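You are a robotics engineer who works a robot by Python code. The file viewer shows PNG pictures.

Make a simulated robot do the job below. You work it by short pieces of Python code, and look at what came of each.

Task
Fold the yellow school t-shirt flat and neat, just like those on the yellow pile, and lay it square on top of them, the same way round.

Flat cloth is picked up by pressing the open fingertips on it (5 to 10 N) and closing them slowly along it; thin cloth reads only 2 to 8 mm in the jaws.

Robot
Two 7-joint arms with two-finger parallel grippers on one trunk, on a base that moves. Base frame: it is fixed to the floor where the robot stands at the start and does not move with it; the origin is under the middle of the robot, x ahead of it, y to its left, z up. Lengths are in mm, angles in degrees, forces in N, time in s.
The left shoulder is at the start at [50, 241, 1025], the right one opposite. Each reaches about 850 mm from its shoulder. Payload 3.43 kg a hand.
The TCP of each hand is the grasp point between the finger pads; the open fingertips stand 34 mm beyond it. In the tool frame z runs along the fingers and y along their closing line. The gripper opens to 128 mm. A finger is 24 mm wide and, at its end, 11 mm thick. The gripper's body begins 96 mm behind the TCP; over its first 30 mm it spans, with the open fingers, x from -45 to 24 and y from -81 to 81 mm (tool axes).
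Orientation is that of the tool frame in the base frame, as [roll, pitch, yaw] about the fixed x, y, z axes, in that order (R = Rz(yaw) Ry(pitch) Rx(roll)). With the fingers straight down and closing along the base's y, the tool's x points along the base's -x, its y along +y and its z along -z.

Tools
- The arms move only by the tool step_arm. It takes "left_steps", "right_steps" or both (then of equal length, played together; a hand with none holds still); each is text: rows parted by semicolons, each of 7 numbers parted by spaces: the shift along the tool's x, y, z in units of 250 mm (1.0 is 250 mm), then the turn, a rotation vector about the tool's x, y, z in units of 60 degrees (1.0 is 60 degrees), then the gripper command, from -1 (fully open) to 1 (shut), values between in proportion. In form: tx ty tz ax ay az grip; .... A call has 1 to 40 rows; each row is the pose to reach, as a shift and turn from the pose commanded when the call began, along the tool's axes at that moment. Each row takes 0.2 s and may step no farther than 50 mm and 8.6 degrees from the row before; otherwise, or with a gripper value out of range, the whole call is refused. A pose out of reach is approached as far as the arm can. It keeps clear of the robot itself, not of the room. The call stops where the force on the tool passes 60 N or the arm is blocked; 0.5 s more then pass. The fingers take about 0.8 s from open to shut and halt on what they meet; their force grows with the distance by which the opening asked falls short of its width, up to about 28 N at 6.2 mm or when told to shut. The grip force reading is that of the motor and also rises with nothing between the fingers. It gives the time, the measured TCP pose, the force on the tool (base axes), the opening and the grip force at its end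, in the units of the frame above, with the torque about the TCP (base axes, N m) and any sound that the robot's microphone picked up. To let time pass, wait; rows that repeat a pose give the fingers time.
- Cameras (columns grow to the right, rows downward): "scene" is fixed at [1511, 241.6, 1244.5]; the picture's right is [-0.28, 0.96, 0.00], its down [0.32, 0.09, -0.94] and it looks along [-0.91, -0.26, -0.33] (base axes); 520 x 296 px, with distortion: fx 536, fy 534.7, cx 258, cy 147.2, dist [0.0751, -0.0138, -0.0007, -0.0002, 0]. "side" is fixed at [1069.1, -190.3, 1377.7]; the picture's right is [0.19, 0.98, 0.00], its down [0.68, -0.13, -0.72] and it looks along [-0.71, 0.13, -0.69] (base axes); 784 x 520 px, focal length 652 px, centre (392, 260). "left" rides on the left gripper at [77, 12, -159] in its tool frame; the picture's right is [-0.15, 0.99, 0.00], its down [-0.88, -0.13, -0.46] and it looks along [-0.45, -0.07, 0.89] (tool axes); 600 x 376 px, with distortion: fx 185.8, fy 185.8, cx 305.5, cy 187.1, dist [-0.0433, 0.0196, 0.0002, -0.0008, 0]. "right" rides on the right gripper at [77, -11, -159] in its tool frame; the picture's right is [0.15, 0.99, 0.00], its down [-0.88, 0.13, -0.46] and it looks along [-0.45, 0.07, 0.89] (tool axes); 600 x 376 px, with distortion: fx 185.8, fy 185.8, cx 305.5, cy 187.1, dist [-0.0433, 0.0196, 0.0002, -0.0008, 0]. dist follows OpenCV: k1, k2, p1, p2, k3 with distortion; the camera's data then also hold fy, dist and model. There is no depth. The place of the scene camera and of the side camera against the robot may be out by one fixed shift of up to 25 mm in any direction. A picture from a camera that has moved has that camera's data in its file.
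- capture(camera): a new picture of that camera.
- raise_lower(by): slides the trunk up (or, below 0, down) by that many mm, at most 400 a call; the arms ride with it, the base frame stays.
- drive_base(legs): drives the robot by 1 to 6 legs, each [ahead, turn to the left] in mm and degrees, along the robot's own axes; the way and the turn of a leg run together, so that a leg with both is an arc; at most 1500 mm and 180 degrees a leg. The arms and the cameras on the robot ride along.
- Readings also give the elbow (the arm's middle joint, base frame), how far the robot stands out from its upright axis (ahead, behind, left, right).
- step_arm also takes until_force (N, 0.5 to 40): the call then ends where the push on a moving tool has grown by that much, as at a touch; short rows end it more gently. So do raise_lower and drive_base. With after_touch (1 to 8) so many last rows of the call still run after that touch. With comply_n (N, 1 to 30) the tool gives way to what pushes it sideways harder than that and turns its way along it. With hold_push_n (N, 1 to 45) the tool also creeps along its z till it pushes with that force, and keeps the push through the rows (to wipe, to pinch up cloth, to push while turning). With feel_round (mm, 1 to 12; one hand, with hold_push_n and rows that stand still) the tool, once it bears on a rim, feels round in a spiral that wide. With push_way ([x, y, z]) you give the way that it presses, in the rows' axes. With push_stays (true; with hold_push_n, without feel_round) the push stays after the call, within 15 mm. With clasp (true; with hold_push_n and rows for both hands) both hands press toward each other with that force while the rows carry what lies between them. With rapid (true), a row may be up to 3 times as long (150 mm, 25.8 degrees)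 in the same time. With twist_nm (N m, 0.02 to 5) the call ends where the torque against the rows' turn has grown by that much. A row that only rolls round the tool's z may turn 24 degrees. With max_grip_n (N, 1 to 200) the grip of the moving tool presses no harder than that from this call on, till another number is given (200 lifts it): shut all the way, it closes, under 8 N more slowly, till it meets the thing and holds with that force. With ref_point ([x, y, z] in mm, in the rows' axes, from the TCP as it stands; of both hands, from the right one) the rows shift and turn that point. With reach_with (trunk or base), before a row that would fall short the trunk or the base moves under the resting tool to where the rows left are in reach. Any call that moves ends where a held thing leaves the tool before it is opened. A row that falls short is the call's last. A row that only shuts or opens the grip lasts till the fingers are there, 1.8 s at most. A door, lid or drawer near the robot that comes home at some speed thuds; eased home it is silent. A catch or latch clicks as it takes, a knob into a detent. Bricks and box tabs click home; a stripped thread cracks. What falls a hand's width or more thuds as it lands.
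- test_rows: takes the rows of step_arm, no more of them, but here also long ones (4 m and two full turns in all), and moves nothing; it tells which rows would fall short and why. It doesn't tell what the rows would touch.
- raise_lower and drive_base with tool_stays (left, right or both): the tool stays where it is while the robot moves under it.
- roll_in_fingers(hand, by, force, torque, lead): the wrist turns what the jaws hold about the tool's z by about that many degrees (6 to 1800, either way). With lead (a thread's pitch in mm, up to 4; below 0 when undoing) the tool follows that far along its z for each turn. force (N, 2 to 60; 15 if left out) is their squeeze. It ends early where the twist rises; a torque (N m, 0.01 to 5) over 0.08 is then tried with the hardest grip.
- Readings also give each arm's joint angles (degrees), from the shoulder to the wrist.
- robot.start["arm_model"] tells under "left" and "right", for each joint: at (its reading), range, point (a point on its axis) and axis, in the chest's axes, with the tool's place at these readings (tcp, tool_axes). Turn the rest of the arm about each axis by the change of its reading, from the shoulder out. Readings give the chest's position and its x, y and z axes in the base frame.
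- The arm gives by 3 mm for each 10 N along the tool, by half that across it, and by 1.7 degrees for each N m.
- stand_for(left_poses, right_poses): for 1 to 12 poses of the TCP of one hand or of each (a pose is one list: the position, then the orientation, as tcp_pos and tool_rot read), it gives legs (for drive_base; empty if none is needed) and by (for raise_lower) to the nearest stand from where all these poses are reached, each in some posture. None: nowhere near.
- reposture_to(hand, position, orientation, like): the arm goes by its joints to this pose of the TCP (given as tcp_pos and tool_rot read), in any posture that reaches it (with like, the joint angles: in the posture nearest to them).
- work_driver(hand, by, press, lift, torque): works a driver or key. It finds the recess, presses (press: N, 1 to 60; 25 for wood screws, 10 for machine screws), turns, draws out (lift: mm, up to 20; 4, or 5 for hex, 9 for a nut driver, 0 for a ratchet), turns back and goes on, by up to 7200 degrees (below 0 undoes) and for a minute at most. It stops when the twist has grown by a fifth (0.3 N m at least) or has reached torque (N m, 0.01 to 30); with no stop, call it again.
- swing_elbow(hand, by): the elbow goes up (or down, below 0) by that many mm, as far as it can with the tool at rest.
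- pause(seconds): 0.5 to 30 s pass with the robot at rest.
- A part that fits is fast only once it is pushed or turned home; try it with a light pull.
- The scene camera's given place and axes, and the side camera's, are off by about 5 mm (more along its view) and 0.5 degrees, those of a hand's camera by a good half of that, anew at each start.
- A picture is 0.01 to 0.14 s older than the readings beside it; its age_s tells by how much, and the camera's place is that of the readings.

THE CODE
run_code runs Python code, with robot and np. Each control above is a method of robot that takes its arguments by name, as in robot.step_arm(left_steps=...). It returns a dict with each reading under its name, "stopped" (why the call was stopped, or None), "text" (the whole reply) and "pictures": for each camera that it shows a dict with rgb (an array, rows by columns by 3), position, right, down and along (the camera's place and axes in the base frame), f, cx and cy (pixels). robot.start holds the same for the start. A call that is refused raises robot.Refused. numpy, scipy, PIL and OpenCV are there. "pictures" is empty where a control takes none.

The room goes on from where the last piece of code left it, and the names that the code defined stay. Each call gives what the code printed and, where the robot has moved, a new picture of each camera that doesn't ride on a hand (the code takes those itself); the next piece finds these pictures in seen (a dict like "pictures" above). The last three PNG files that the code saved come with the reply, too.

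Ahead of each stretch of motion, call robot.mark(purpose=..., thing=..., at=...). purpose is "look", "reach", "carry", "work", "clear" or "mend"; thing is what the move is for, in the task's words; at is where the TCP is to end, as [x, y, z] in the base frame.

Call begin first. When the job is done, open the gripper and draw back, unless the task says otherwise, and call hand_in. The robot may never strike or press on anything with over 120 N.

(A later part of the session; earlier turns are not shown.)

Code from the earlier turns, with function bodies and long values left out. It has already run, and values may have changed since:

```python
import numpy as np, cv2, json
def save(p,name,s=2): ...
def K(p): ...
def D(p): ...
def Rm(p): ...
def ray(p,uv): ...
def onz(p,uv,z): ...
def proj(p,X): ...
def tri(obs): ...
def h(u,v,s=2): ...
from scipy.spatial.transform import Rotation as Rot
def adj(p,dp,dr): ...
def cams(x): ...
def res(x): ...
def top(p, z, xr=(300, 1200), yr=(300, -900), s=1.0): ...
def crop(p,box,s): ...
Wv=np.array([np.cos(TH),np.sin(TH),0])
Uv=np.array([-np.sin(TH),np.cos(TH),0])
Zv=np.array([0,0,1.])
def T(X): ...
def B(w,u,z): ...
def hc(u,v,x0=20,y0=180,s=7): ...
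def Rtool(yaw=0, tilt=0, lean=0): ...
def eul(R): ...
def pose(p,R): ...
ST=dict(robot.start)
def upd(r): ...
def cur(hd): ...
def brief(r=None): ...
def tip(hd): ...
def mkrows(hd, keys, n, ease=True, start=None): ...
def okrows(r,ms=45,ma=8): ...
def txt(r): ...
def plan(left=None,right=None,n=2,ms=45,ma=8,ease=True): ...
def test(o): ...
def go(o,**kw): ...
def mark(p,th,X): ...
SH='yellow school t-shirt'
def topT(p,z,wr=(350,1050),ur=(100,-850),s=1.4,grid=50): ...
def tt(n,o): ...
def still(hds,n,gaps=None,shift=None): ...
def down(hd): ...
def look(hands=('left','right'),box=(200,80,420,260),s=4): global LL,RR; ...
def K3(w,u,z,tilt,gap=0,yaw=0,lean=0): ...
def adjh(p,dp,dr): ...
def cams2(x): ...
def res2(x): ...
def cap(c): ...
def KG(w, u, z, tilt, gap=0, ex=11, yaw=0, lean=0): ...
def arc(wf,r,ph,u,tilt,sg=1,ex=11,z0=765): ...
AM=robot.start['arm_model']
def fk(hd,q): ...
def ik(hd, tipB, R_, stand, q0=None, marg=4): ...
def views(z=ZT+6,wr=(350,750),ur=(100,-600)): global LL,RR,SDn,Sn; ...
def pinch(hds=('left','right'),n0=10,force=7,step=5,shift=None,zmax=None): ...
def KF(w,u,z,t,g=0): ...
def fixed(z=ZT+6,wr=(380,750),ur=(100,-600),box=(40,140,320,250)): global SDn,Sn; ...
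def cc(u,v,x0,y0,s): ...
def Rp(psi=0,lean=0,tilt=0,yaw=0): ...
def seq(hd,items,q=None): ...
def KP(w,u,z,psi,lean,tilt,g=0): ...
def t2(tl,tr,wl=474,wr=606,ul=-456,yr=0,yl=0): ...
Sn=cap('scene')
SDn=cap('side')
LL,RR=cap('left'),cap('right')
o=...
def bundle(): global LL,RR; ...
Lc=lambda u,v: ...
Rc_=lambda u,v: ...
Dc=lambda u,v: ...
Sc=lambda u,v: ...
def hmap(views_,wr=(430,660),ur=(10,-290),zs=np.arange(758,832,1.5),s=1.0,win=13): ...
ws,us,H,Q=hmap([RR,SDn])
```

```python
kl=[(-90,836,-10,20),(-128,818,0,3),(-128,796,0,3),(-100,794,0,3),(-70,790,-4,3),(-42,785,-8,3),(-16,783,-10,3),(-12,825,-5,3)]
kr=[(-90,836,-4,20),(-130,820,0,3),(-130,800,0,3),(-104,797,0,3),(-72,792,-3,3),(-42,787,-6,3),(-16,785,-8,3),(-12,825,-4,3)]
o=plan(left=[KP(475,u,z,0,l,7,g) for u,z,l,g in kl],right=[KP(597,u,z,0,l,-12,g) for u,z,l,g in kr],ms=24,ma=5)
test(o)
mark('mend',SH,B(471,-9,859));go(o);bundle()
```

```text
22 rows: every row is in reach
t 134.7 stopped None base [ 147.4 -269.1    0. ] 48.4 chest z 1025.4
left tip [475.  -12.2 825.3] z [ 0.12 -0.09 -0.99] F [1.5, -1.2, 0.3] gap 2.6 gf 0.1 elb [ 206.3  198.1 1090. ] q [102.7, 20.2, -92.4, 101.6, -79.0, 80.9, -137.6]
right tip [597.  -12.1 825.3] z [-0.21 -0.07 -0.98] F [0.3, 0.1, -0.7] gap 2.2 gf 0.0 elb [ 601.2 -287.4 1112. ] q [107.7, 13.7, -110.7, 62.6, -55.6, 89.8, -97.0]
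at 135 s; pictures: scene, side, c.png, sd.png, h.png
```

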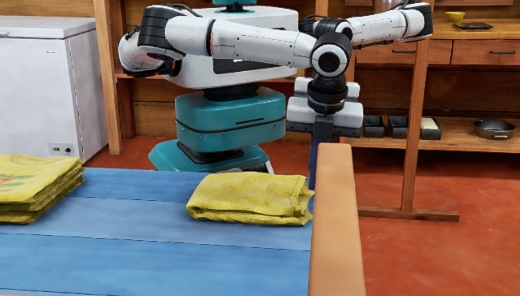

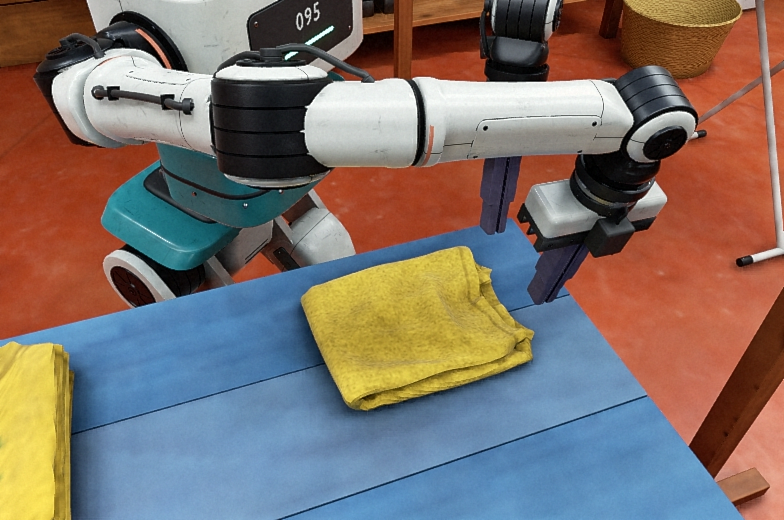

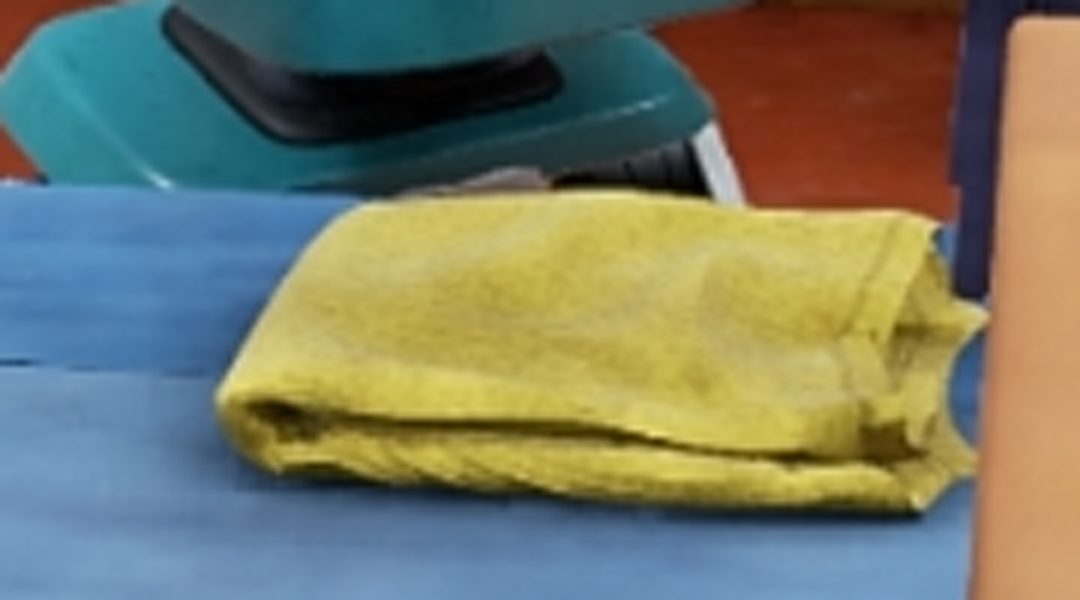

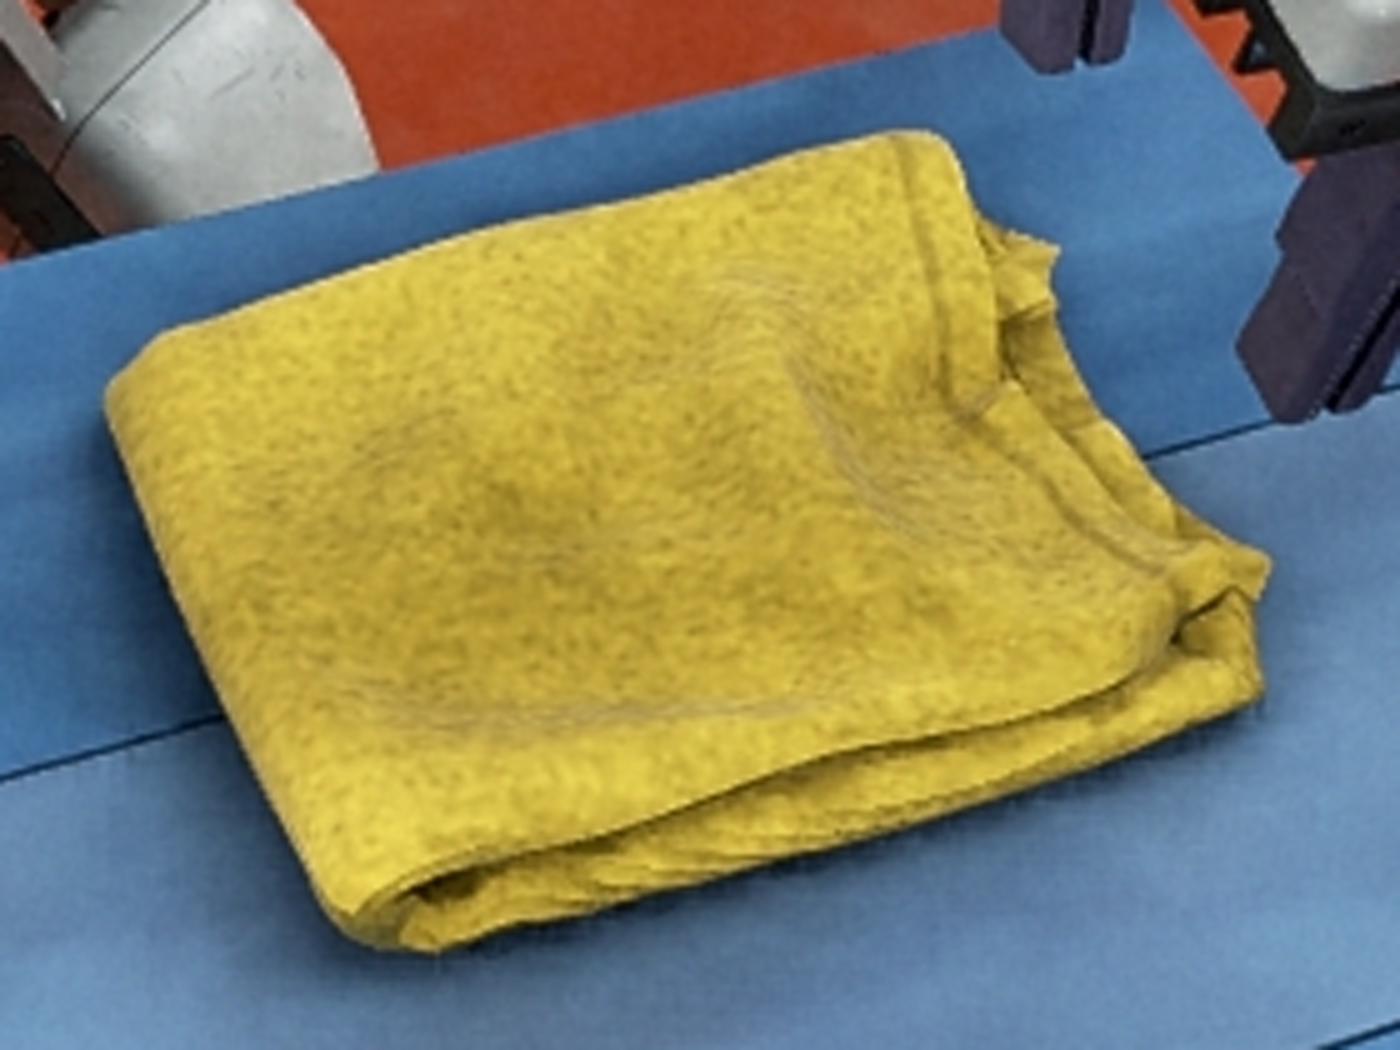

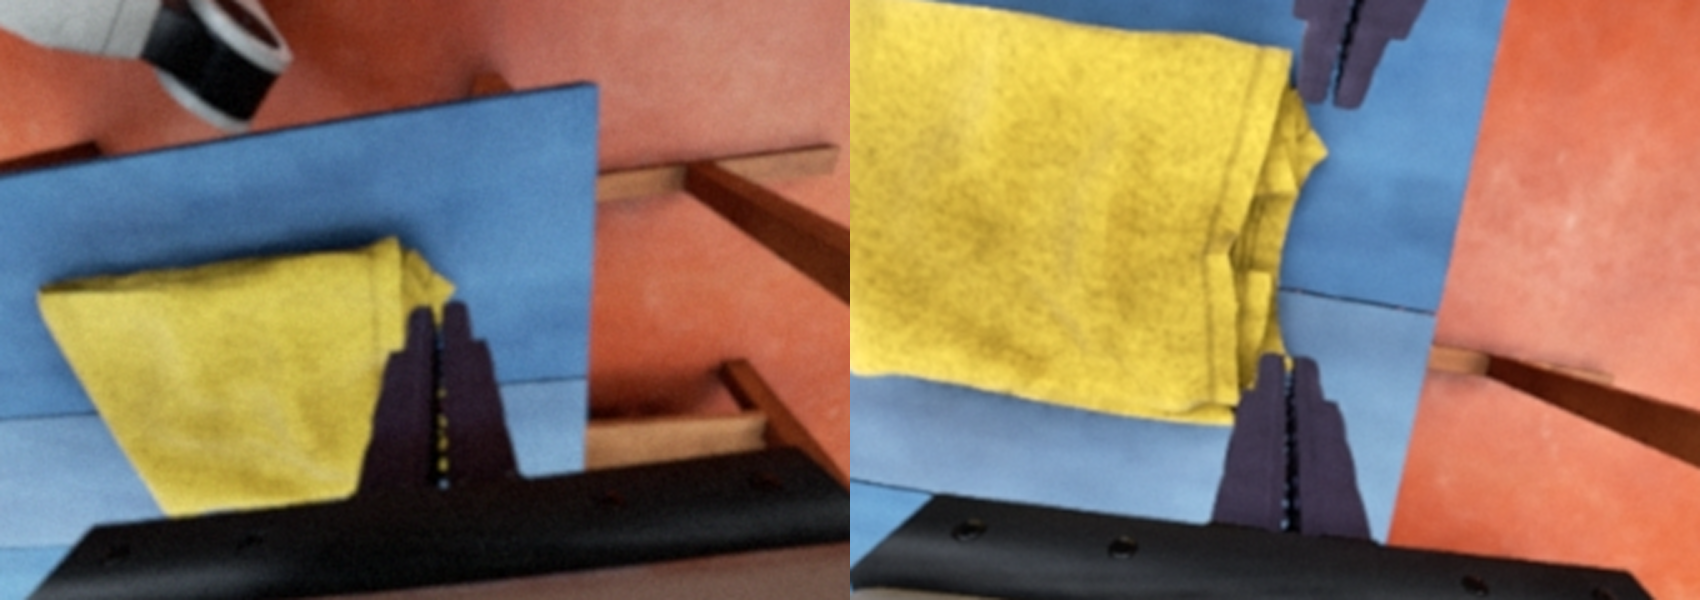

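```python
ws,us,H,Q=hmap([RR,SDn],win=17)
print('   ',us[5::12].astype(int))
for i in range(10,len(ws),12): print(int(ws[i]),H[i,5::12].round().astype(int))
save(np.hstack([topT(RR,785,(420,670),(20,-130),5,25),topT(SDn,785,(420,670),(20,-130),5,25)]),'a.png',1)
save(np.hstack([topT(RR,765,(420,670),(20,-130),5,25),topT(SDn,765,(420,670),(20,-130),5,25)]),'b.png',1)
save(np.hstack([topT(LL,785,(420,670),(20,-290),3,25),topT(SDn,785,(420,670),(20,-290),3,25)]),'c.png',1)
```

```text
[   5   -7  -19  -31  -43  -55  -67  -79  -91 -103 -115 -127 -139 -151 -163 -175 -187 -199 -211 -223 -235 -247 -259 -271 -283]
650 [782 780 778 780 758 773 772 772 772 772 772 772 772 772 772 772 772 772 772 773 773 824 798 798 758]
638 [785 786 788 790 758 773 772 791 772 772 770 772 794 772 772 772 772 772 772 773 773 792 791 808 758]
626 [772 788 808 808 791 758 758 791 790 790 791 830 794 794 792 791 791 790 832 792 792 791 790 790 758]
614 [772 828 828 798 790 815 758 790 791 790 790 766 812 816 762 760 758 797 830 798 764 790 790 788 758]
602 [767 766 828 797 797 786 786 790 791 791 791 790 788 786 786 786 786 786 797 797 806 788 788 788 758]
590 [794 766 766 796 797 800 785 788 791 794 796 794 792 786 785 785 785 785 786 790 790 788 786 786 758]
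578 [791 792 774 776 798 782 784 786 824 797 798 798 818 790 786 786 786 786 786 788 790 786 786 785 758]
566 [762 762 773 774 779 782 784 784 824 800 800 800 791 790 788 788 790 790 790 790 790 800 785 785 784]
554 [762 762 762 773 779 782 782 782 773 800 800 798 797 788 788 788 790 791 792 791 791 800 784 784 782]
542 [762 762 766 767 809 809 778 780 800 800 800 798 797 788 786 788 790 792 792 791 766 809 782 782 780]
530 [764 764 766 766 776 774 774 779 785 798 798 797 797 790 791 792 792 792 792 790 790 808 780 780 780]
518 [764 764 766 767 776 776 774 786 788 791 797 797 791 791 791 796 794 792 790 788 788 790 779 779 790]
506 [764 766 770 773 784 785 786 788 788 794 791 790 790 791 798 797 792 790 788 786 786 760 779 779 779]
494 [832 766 767 788 786 786 786 786 788 792 791 788 790 792 798 798 791 788 788 786 786 778 778 778 778]
482 [830 766 766 790 790 788 786 786 788 790 790 790 791 798 798 758 790 788 788 788 788 778 778 778 778]
470 [820 766 766 790 791 791 788 788 788 790 792 794 794 798 798 797 792 788 788 788 788 778 776 776 776]
458 [822 809 809 788 790 791 790 790 790 791 792 794 794 794 794 794 792 791 790 818 786 782 776 774 798]
446 [774 808 808 788 788 790 788 788 788 790 791 792 792 810 814 816 791 808 810 812 815 758 764 797 797]
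434 [806 806 822 822 824 824 786 786 786 786 804 804 806 808 809 812 804 804 806 761 809 832 762 762 791]
at 135 s; pictures: a.png, b.png, c.png
```

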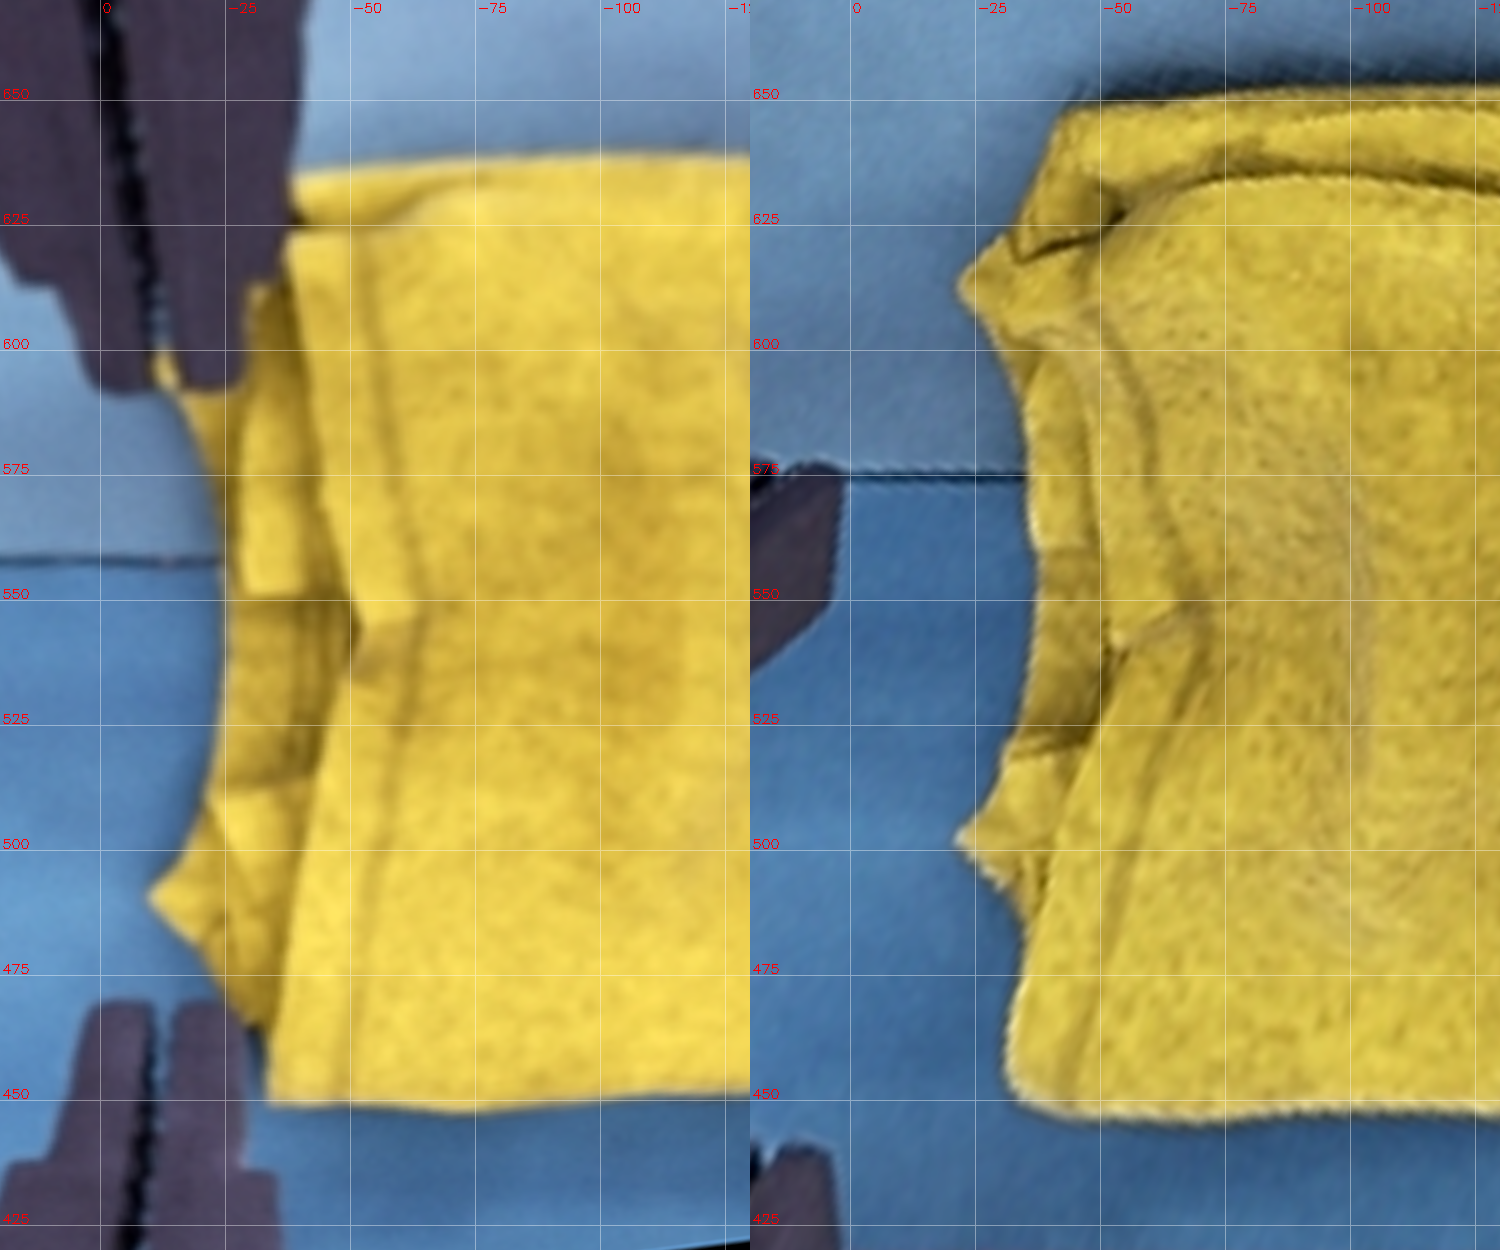

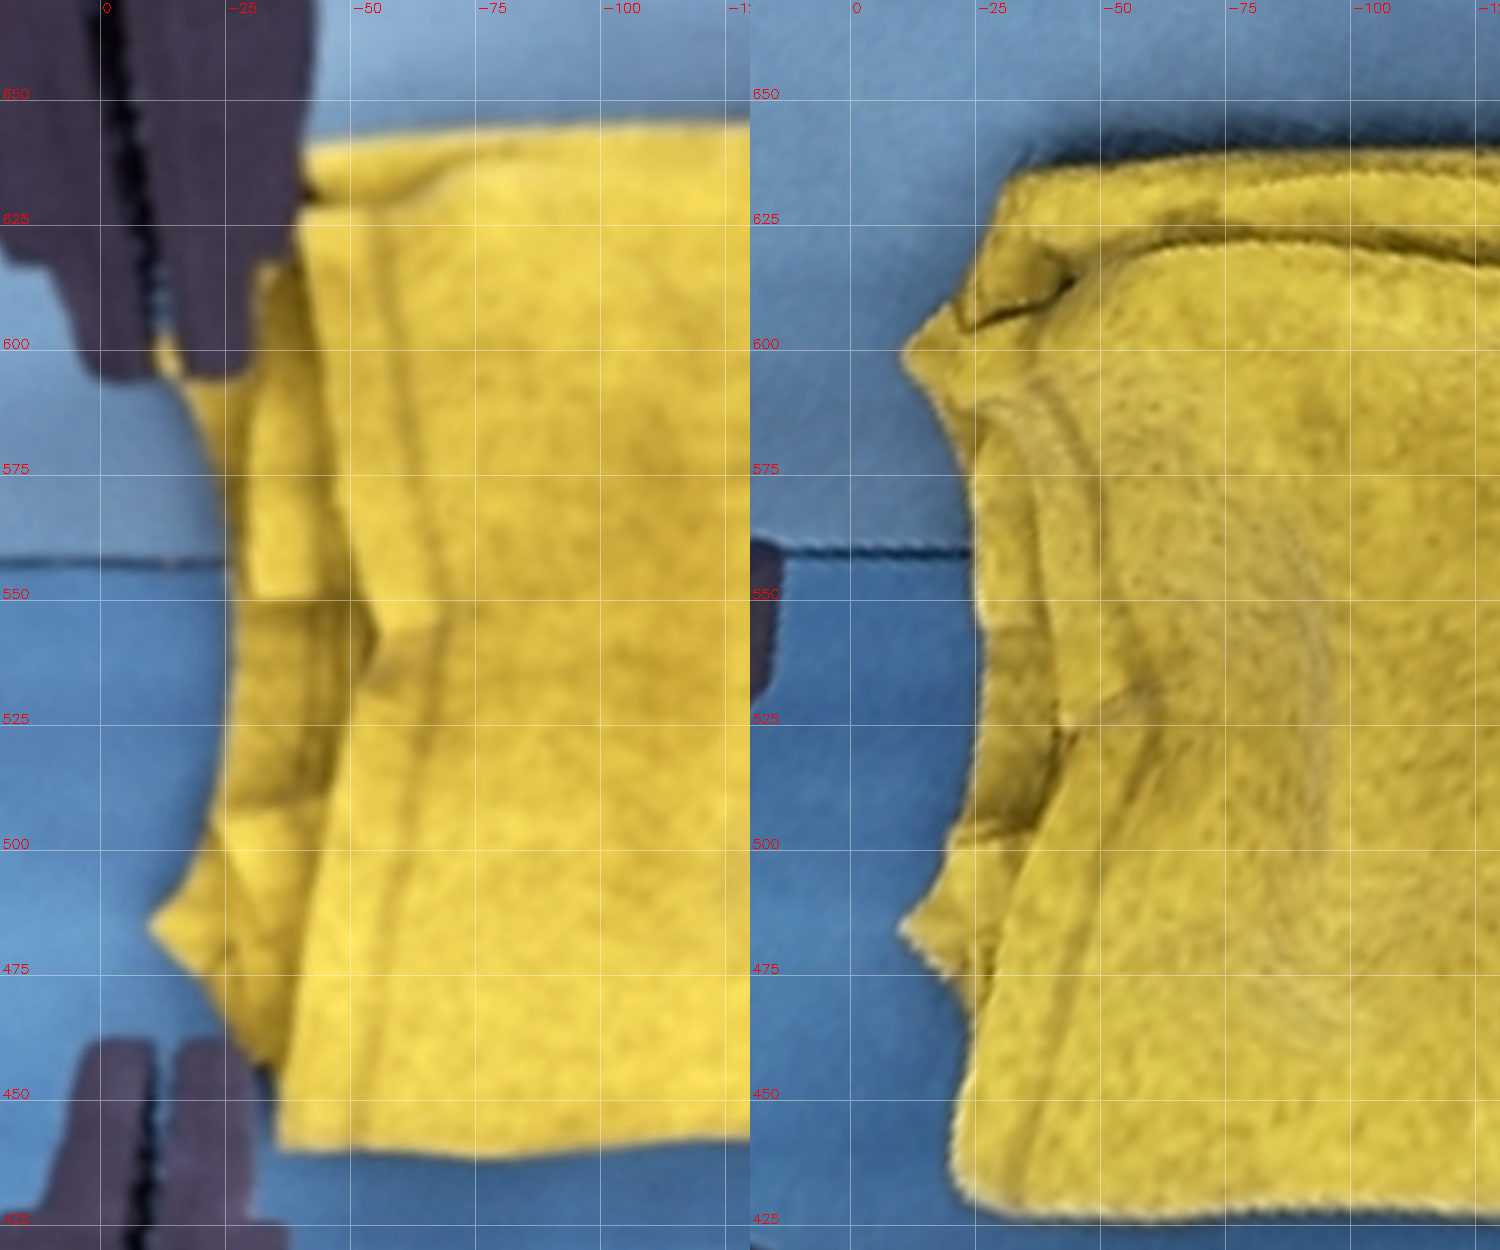

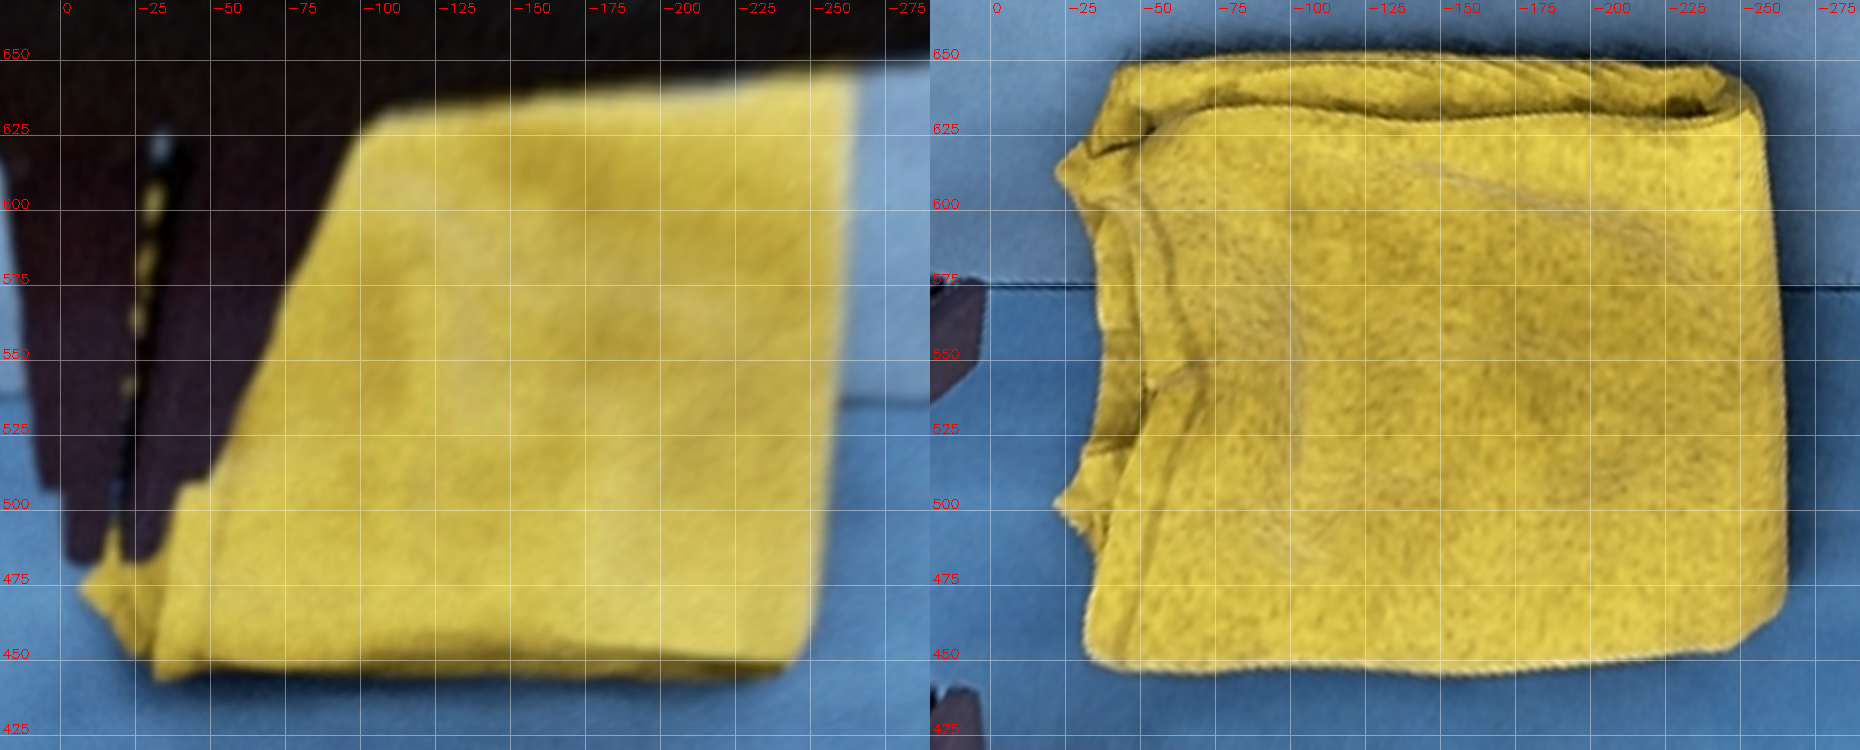

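```python
AM['left']['range'][1][0]=-21.;AM['right']['range'][1][0]=-21.
def pair(c,psi,lean,sep=117,tl=9,tr=-14,yaw=0):
    d=np.array([np.cos(np.radians(psi)),np.sin(np.radians(psi)),0]);c=np.array(c,float)
    return (B(*(c-d*sep/2)),Rp(psi,lean,tl,yaw),0),(B(*(c+d*sep/2)),Rp(psi,lean,tr,yaw),0)
def chk(items):
    ql=np.array(ST['left_joint angles']);qr=np.array(ST['right_joint angles'])
    for c,psi,lean,st in items:
        a,b=pair(c,psi,lean);e1,ql,el=ik('left',a[0],a[1],st,ql);e2,qr,er=ik('right',b[0],b[1],st,qr)
        print(c,psi,lean,st,'\n   L',e1,ql,el,'\n   R',e2,qr,er)
sA=(147,-269,38.7,1025)
chk([((542,-85,768),0,-18,sA),((542,-130,900),0,-5,sA),((542,-200,970),-10,5,sA),((520,-130,1020),-40,20,sA),((520,-80,1020),-51,25,sA)])
for sB in [(0,-634,0,1025),(0,-560,0,1025),(40,-500,-10,1025),(-30,-560,0,1125)]:
    print('----');chk([((600,-634,1020),-90,30,sB),((685,-634,995),-90,40,sB),((600,-634,915),-90,52,sB),((518,-634,832),-90,62,sB)])
```

```text
(542, -85, 768) 0 -18 (147, -269, 38.7, 1025) 
   L 0.0 [  92.   19.  -93.  104.  -82.   68. -134.] [ 220.  200. 1036.] 
   R 0.0 [ 103.   16. -117.   65.  -56.   95.  -96.] [ 610. -291. 1086.]
(542, -130, 900) 0 -5 (147, -269, 38.7, 1025) 
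   L 0.0 [ 112.    4.  -85.   97.  -73.   84. -123.] [ 259.  132. 1141.] 
   R 0.0 [ 119.   35. -109.   85.  -53.   97.  -94.] [ 620. -404. 1150.]
(542, -200, 970) -10 5 (147, -269, 38.7, 1025) 
   L 0.0 [ 123.  -11.  -79.   84.  -68.   95. -130.] [ 280.   46. 1191.] 
   R 0.0 [ 131.   56. -105.  100.  -51.   99.  -85.] [ 605. -527. 1145.]
(520, -130, 1020) -40 20 (147, -269, 38.7, 1025) 
   L 0.0 [ 124.    5.  -75.   97.  -76.   99. -164.] [ 230.  114. 1203.] 
   R 0.0 [ 142.   60. -102.  116.  -56.   85.  -45.] [ 583. -558. 1160.]
(520, -80, 1020) -51 25 (147, -269, 38.7, 1025) 
   L 25.6 [ 112.   12.  -67.  108.  -90.  105. -168.] [ 226.  162. 1150.] 
   R 0.0 [ 144.   52. -103.  119.  -64.   78.  -26.] [ 579. -531. 1189.]
----
(600, -634, 1020) -90 30 (0, -634, 0, 1025) 
   L 74.2 [ 156.   11. -143.  108.  -92.   28. -168.] [ 190. -347. 1298.] 
   R 0.0 [ 131.   24. -109.   81.  -69.   66.  -39.] [ 275. -984. 1209.]
(685, -634, 995) -90 40 (0, -634, 0, 1025) 
   L 54.8 [ 142.    9. -143.   94. -104.   28. -168.] [ 251. -354. 1259.] 
   R 0.0 [ 124.   21. -113.   74.  -79.   53.  -41.] [ 301. -967. 1184.]
(600, -634, 915) -90 52 (0, -634, 0, 1025) 
   L 0.0 [ 142.   13. -141.  113. -120.   36. -156.] [ 249. -336. 1257.] 
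   R 0.0 [ 116.   34. -110.  114. -126.   56.    0.] [  293. -1035.  1135.]
(518, -634, 832) -90 62 (0, -634, 0, 1025) 
   L 0.0 [ 126.   11. -139.  133. -155.   71. -126.] [ 308. -346. 1191.] 
   R 4.5 [ 123.   19. -137.  134. -160.   68.   48.] [ 308. -962. 1174.]
----
(600, -634, 1020) -90 30 (0, -560, 0, 1025) 
   L 71.7 [ 146.    8. -128.   99.  -90.   42. -168.] [ 232. -293. 1276.] 
   R 0.0 [ 130.   35. -109.   85.  -70.   68.  -45.] [ 256. -963. 1192.]
(685, -634, 995) -90 40 (0, -560, 0, 1025) 
   L 54.2 [ 142.   -2. -143.   87.  -95.   26. -168.] [ 253. -342. 1259.] 
   R 0.0 [ 123.   31. -111.   78.  -79.   54.  -48.] [ 284. -946. 1170.]
(600, -634, 915) -90 52 (0, -560, 0, 1025) 
   L 0.0 [ 144.   -3. -140.  104. -110.   33. -152.] [ 245. -347. 1265.] 
   R 0.0 [ 114.   49. -109.  118. -125.   53.  -11.] [  252. -1021.  1110.]
(518, -634, 832) -90 62 (0, -560, 0, 1025) 
   L 0.0 [ 132.   -9. -137.  124. -142.   65. -117.] [ 287. -380. 1216.] 
   R 10.3 [  53.   55.  -64.  138. -160.   70.  -18.] [  208. -1046.   918.]
----
(600, -634, 1020) -90 30 (40, -500, -10, 1025) 
   L 51.9 [ 136.   16. -110.   99.  -90.   68. -168.] [ 354. -240. 1239.] 
   R 0.0 [ 129.   33. -107.   85.  -66.   67.  -53.] [ 232. -933. 1191.]
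(685, -634, 995) -90 40 (40, -500, -10, 1025) 
   L 40.3 [ 146.    4. -139.   94.  -90.   38. -168.] [ 317. -298. 1273.] 
   R 0.0 [ 122.   28. -109.   78.  -74.   53.  -56.] [ 263. -917. 1168.]
(600, -634, 915) -90 52 (40, -500, -10, 1025) 
   L 0.0 [ 147.   -1. -137.  112. -108.   45. -145.] [ 307. -321. 1276.] 
   R 0.0 [ 112.   48. -106.  118. -120.   47.  -20.] [ 213. -997. 1102.]
(518, -634, 832) -90 62 (40, -500, -10, 1025) 
   L 0.0 [ 137.  -17. -134.  127. -127.   70. -109.] [ 320. -410. 1229.] 
   R 0.1 [  36.   52.  -49.  139. -160.   63.  -33.] [  132. -1001.   870.]
----
(600, -634, 1020) -90 30 (-30, -560, 0, 1125) 
   L 52.7 [ 141.   -2. -143.   95.  -90.   26. -168.] [ 226. -341. 1356.] 
   R 0.0 [ 120.   35. -112.   88.  -79.   58.  -42.] [ 252. -966. 1249.]
(685, -634, 995) -90 40 (-30, -560, 0, 1125) 
   L 40.1 [ 127.   -3. -143.   79. -103.   26. -168.] [ 275. -346. 1300.] 
   R 0.0 [ 112.   30. -114.   77.  -87.   45.  -45.] [ 280. -941. 1223.]
(600, -634, 915) -90 52 (-30, -560, 0, 1125) 
   L 0.0 [ 123.   -1. -139.   98. -131.   42. -145.] [ 288. -335. 1281.] 
   R 0.0 [  95.   46. -106.  111. -142.   48.   -7.] [  247. -1012.  1141.]
(518, -634, 832) -90 62 (-30, -560, 0, 1125) 
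   L 0.0 [ 108.   -7. -142.  111. -156.   72. -121.] [ 316. -368. 1206.] 
   R 17.1 [  -5.  -17.    6.  123. -160.   61. -118.] [  16. -712.  827.]
at 135 s; pictures: none, as the robot has not moved
```

```python
import time
t0=time.time()
qL0=np.array([125,0,-100,100,-80,80,-150.]);qR0=np.array([125,30,-110,90,-80,65,-45.])
def feas(c,psi,lean,st):
    a,b=pair(c,psi,lean)
    for k in(a,b):
        wr=T(k[0]-270*k[1][:,2])[:2]-np.array(st[:2]);an=np.radians(st[2]);f=wr@[np.cos(an),np.sin(an)];l=wr@[-np.sin(an),np.cos(an)]
        if f<225 and abs(l)<300: return False
    e1,ql,_=ik('left',a[0],a[1],st,qL0)
    if e1>1 or ql[1]<-16: return False
    e2,qr,_=ik('right',b[0],b[1],st,qr0:=qR0)
    return e2<1 and qr[0]>60
for st in [(147,-269,-35,1025),(147,-269,-45,1025),(100,-350,-25,1025),(100,-350,-35,1025),(50,-350,-25,1025),(50,-420,-15,1025),(50,-420,-25,1025),(0,-390,-15,1025),(0,-390,-25,1025),(0,-480,-10,1025),(0,-480,-20,1025),(-30,-540,0,1025)]:
    print(st,[[l for l in (0,15,30,45,60) if feas(c,-90,l,st)] for c in [(685,-634,995),(600,-634,915),(518,-634,832)]],round(time.time()-t0))
```

```text
(147, -269, -35, 1025) [[45, 60], [30, 45, 60], [0, 15, 30, 45]] 1
(147, -269, -45, 1025) [[45, 60], [15, 30, 45, 60], [0, 15, 30, 45]] 1
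(100, -350, -25, 1025) [[60], [30, 45, 60], [15, 30, 45]] 2
(100, -350, -35, 1025) [[45, 60], [30, 45, 60], [0, 15, 30, 45, 60]] 3
(50, -350, -25, 1025) [[60], [45, 60], [15, 30, 45, 60]] 3
(50, -420, -15, 1025) [[60], [45, 60], [30, 45, 60]] 4
(50, -420, -25, 1025) [[60], [45, 60], [15, 30, 45, 60]] 4
(0, -390, -15, 1025) [[], [60], [30, 45, 60]] 5
(0, -390, -25, 1025) [[60], [45, 60], [30, 45, 60]] 5
(0, -480, -10, 1025) [[60], [45, 60], [30, 45, 60]] 6
(0, -480, -20, 1025) [[60], [45, 60], [30, 45, 60]] 7
(-30, -540, 0, 1025) [[], [60], [45, 60]] 7
at 135 s; pictures: none, as the robot has not moved
```

```python
chk([((535,-70,900),0,-10,sA),((525,-30,1020),-10,15,sA),((520,20,1030),-16,42,sA)])
o=plan(left=[KP(482,-52,822,0,-6.6,9,54),KP(484,-61,800,0,-6.6,9,54),KP(484,-61,779,0,-6.6,9,54)],right=[KP(600,-52,823,0,-6.6,-14,54),KP(601,-61,801,0,-6.6,-14,54),KP(601,-61,780,0,-6.6,-14,54)],n=9,ms=16,ma=4)
test(o)
```

```text
(535, -70, 900) 0 -10 (147, -269, 38.7, 1025) 
   L 0.0 [ 108.   16.  -85.  100.  -71.   83. -132.] [ 218.  182. 1122.] 
   R 0.0 [ 116.   19. -110.   67.  -51.  102.  -95.] [ 601. -319. 1148.]
(525, -30, 1020) -10 15 (147, -269, 38.7, 1025) 
   L 0.0 [ 126.    9.  -83.   91.  -71.  103. -146.] [ 210.  130. 1209.] 
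   R 0.0 [ 127.   32. -101.   79.  -48.   88.  -84.] [ 601. -404. 1187.]
(520, 20, 1030) -16 42 (147, -269, 38.7, 1025) 
   L 0.0 [ 133.    9.  -90.  105.  -86.  105. -147.] [ 194.  117. 1234.] 
   R 0.0 [127.  46. -99. 105. -64.  57. -71.] [ 612. -475. 1160.]
9 rows: every row is in reach
at 135 s; pictures: scene, side
```

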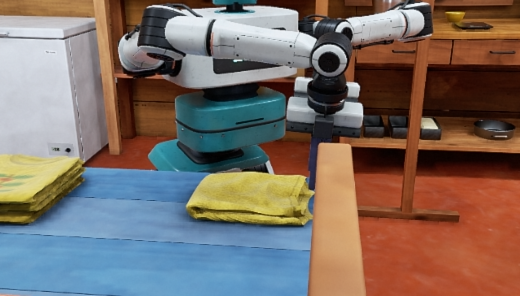

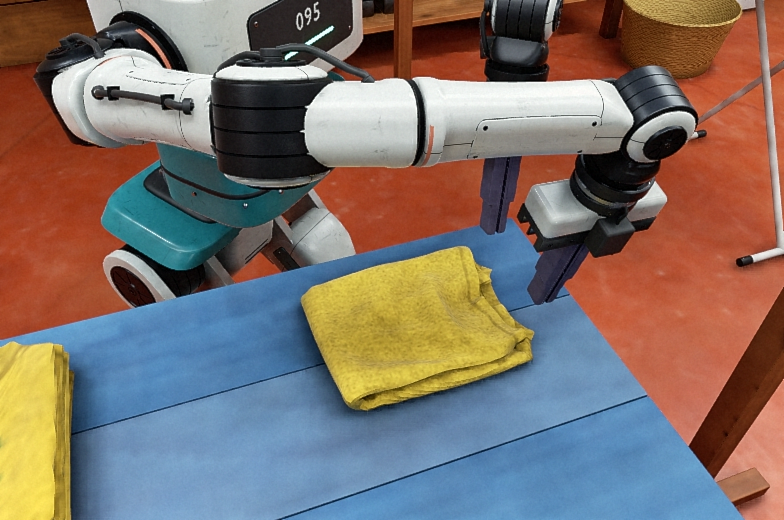

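```python
o=plan(left=[KP(482,-52,822,0,-6.6,9,54),KP(484,-61,802,0,-6.6,9,54),KP(484,-61,778,0,-6.6,9,54)],right=[KP(600,-52,823,0,-6.6,-14,54),KP(601,-61,803,0,-6.6,-14,54),KP(601,-61,779,0,-6.6,-14,54)],n=12,ms=16,ma=4)
mark('reach',SH,B(479,-57,802));go(o)
print(ST['left_ft_torque'],ST['right_ft_torque'])
pw=np.mean([down(hd) for hd in('left','right')],0);pw=[float(v) for v in pw/np.linalg.norm(pw)]
go(still(['left','right'],10),hold_push_n=8,push_way=pw)
print(ST['left_ft_torque'],ST['right_ft_torque'])
bundle();save(np.hstack([crop(LL,(220,100,400,220),5),crop(RR,(220,0,400,200),5)[:600]]),'h2.png',1);save(crop(RR,(220,100,400,220),6),'h.png',1)
```

```text
t 137.3 stopped None base [ 147.4 -269.1    0. ] 48.4 chest z 1025.7
left tip [483.5 -61.3 777.7] z [ 0.15 -0.12 -0.98] F [-0.2, -1.3, 1.7] gap 53.6 gf 0.1 elb [ 232.2  183.5 1069. ] q [98.7, 14.9, -96.0, 103.7, -85.0, 73.6, -129.9]
right tip [600.8 -61.3 778.9] z [-0.24 -0.11 -0.97] F [0.2, 0.7, 0.3] gap 54.0 gf 0.1 elb [ 621.2 -324.3 1097. ] q [105.7, 21.6, -114.0, 73.1, -57.1, 85.2, -95.9]
[0.34, 0.08, 0.13] [0.03, -0.1, -0.02]
t 139.5 stopped None base [ 147.4 -269.1    0. ] 48.4 chest z 1025.7
left tip [486.1 -61.2 768. ] z [ 0.15 -0.12 -0.98] F [-1.2, -2.5, 6.8] gap 53.6 gf 0.1 elb [ 235.  182. 1064.] q [97.6, 14.4, -96.8, 103.0, -86.1, 72.9, -130.0]
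right tip [598.9 -60.4 768.6] z [-0.24 -0.1  -0.97] F [2.1, -1.4, 7.2] gap 54.0 gf 0.0 elb [ 622.4 -323.5 1093. ] q [104.7, 21.5, -114.2, 73.6, -57.9, 83.8, -95.5]
[0.32, 0.22, 0.02] [0.31, -0.12, -0.07]
at 140 s; pictures: scene, side, sd.png, h2.png, h.png
```

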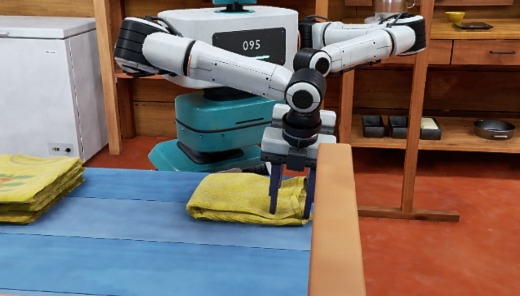

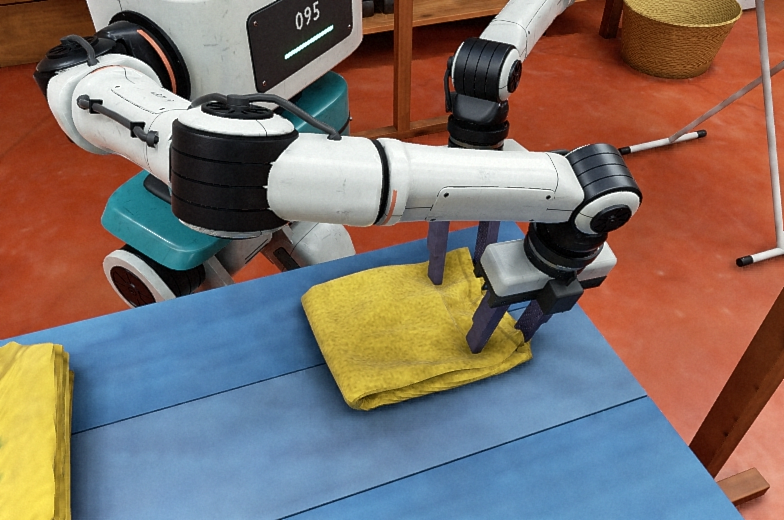

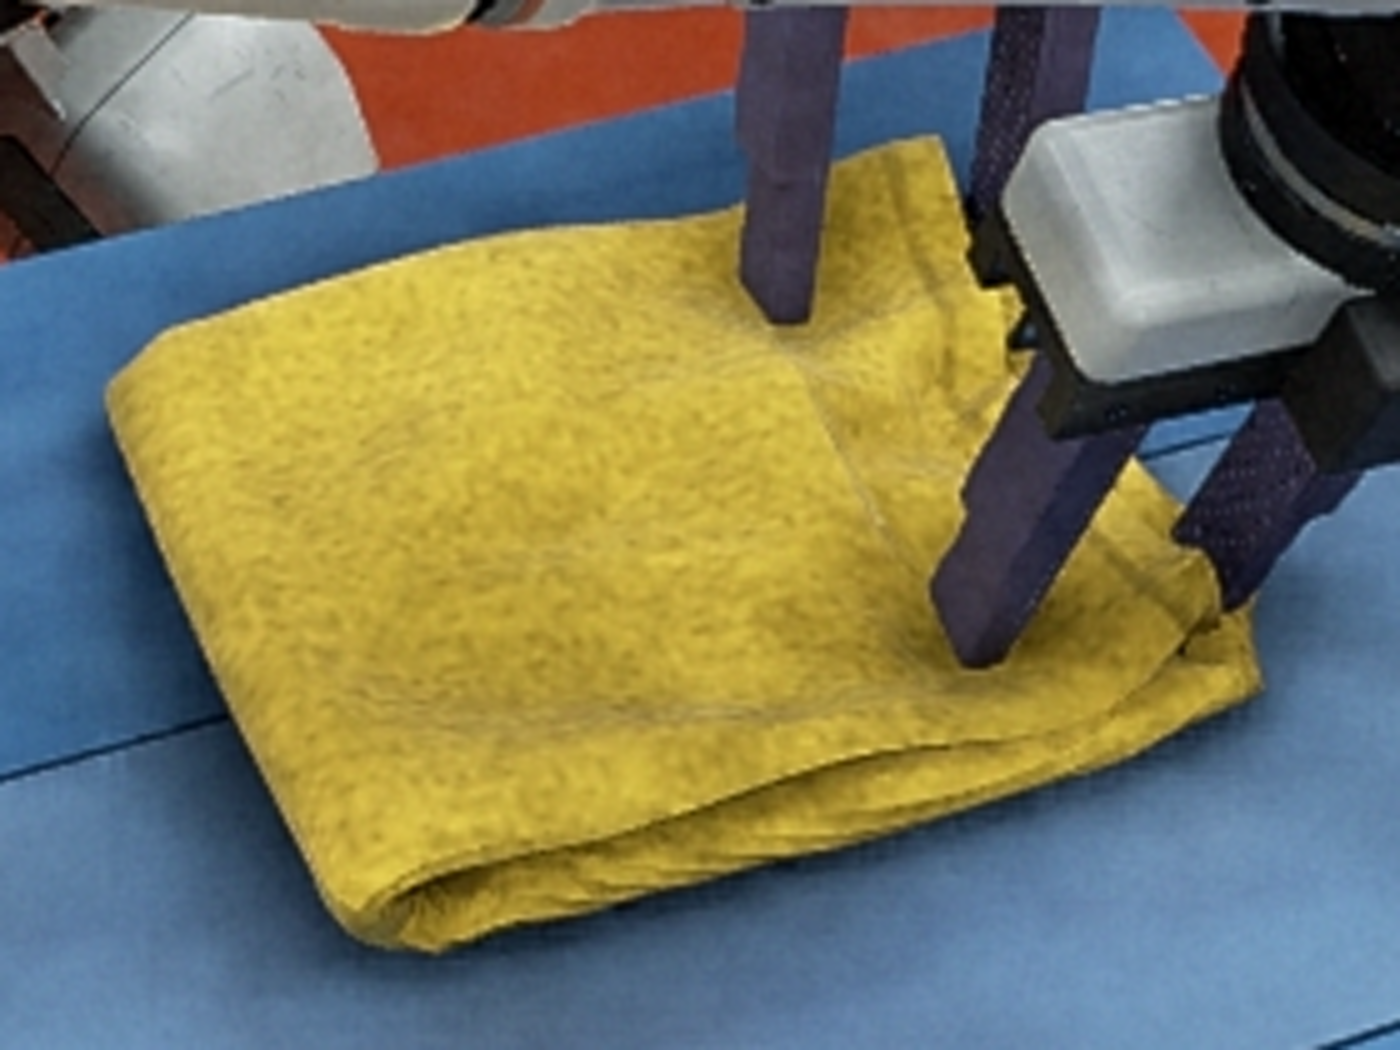

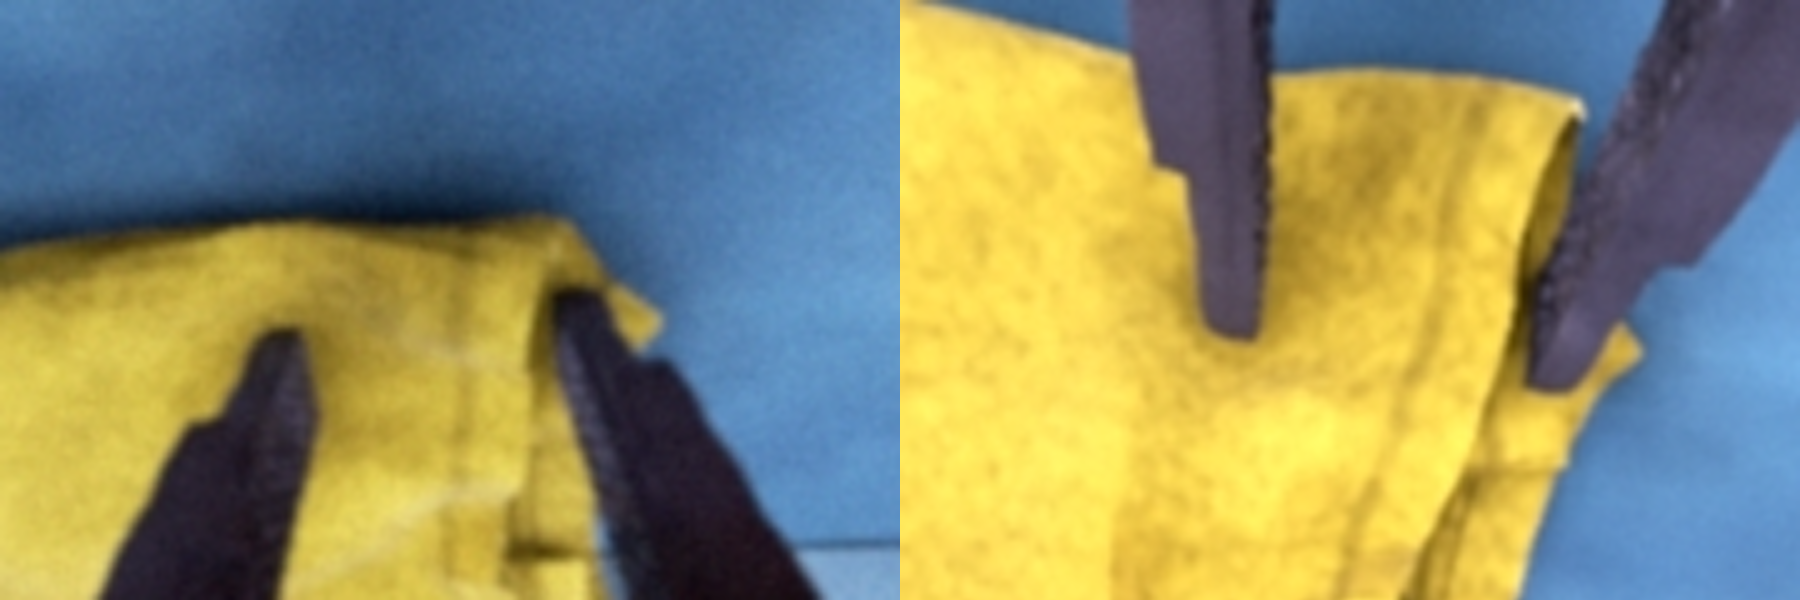

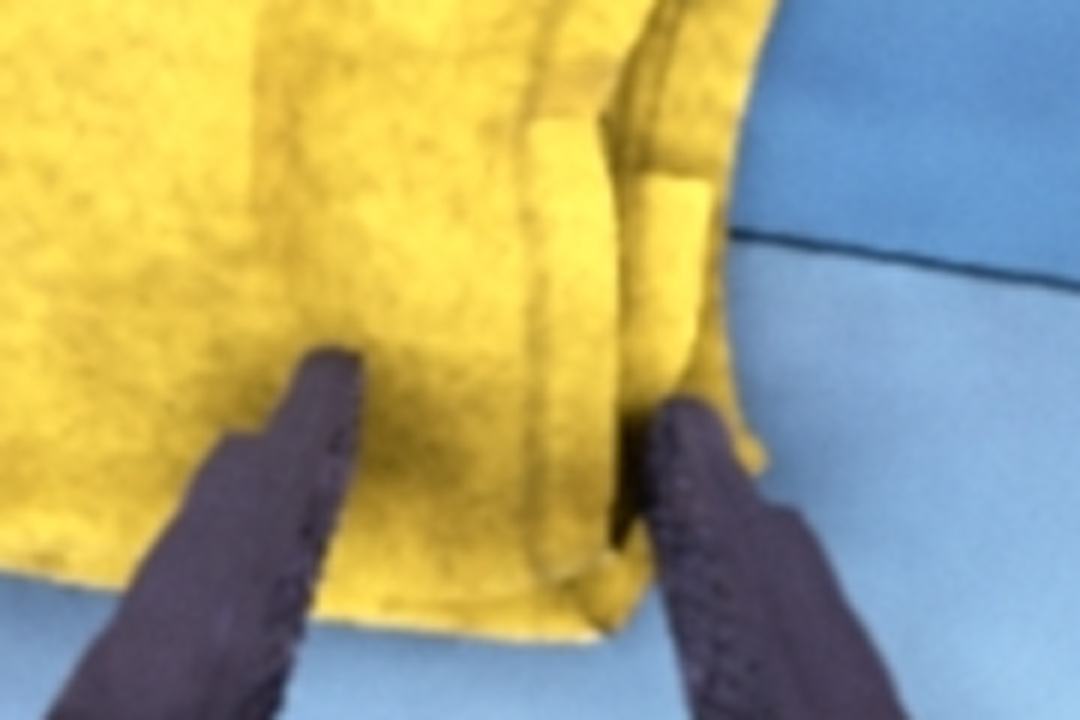

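```python
def absrows(hd,keys):
    p0,R0=cur(hd);rows=[]
    for a,R_,g in keys:
        p=a-34*R_[:,2];rows.append(list(R0.T@(p-p0)/250)+list(np.degrees(Rot.from_matrix(R0.T@R_).as_rotvec())/60)+[np.clip(1-g/64,-1,1)])
    return np.array(rows)
gs=[54,54,49,44,39,34,29,24,20,16,12,8,0,0];o={}
for hd in('left','right'):
    p0,R0=cur(hd);c0=tip(hd);A=c0-27*R0[:,1];keys=[];l0=np.radians(6.6)
    for g in gs:
        ge=max(g,8);dl=7.5-1.2*(54-ge)/46;lam=np.arcsin(dl/(ge+11))
        R_=Rot.from_rotvec(-(lam-l0)*Wv).as_matrix()@R0
        keys.append((A-(7.5-dl)*Zv+ge/2*R_[:,1],R_,g))
    o[hd]=absrows(hd,keys)
    print([tuple(T(k[0]+(max(k[2],8)/2+11)*k[1][:,1])[1:]) for k in keys[::3]])
test(o)
mark('work',SH,B(481,-73,801))
go(o,hold_push_n=8,push_way=pw)
bundle();save(np.hstack([crop(LL,(220,100,400,220),5),crop(RR,(220,0,400,200),5)[:600]]),'h2.png',1);save(crop(RR,(220,100,400,220),6),'h.png',1)
```

```text
[(np.float64(-23.5), np.float64(763.6)), (np.float64(-33.5), np.float64(763.6)), (np.float64(-48.6), np.float64(763.6)), (np.float64(-61.8), np.float64(763.6)), (np.float64(-70.1), np.float64(763.6))]
[(np.float64(-22.7), np.float64(764.6)), (np.float64(-32.7), np.float64(764.5)), (np.float64(-47.8), np.float64(764.3)), (np.float64(-61.0), np.float64(764.2)), (np.float64(-69.3), np.float64(764.2))]
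14 rows: every row is in reach
t 142.7 stopped None base [ 147.4 -269.1    0. ] 48.4 chest z 1025.7
left tip [487.2 -83.7 768.7] z [ 0.16 -0.33 -0.93] F [-0.2, -0.2, 7.5] gap 8.9 gf 20.6 elb [ 215.9  200.5 1032. ] q [91.5, 19.3, -92.8, 102.3, -81.1, 67.3, -135.8]
right tip [597.7 -82.3 769.3] z [-0.23 -0.32 -0.92] F [0.5, 3.1, 7.4] gap 7.8 gf 25.7 elb [ 606.8 -284.3 1085. ] q [102.9, 13.7, -116.7, 63.4, -56.4, 95.8, -95.7]
at 144 s; pictures: scene, side, sd.png, h2.png, h.png
```

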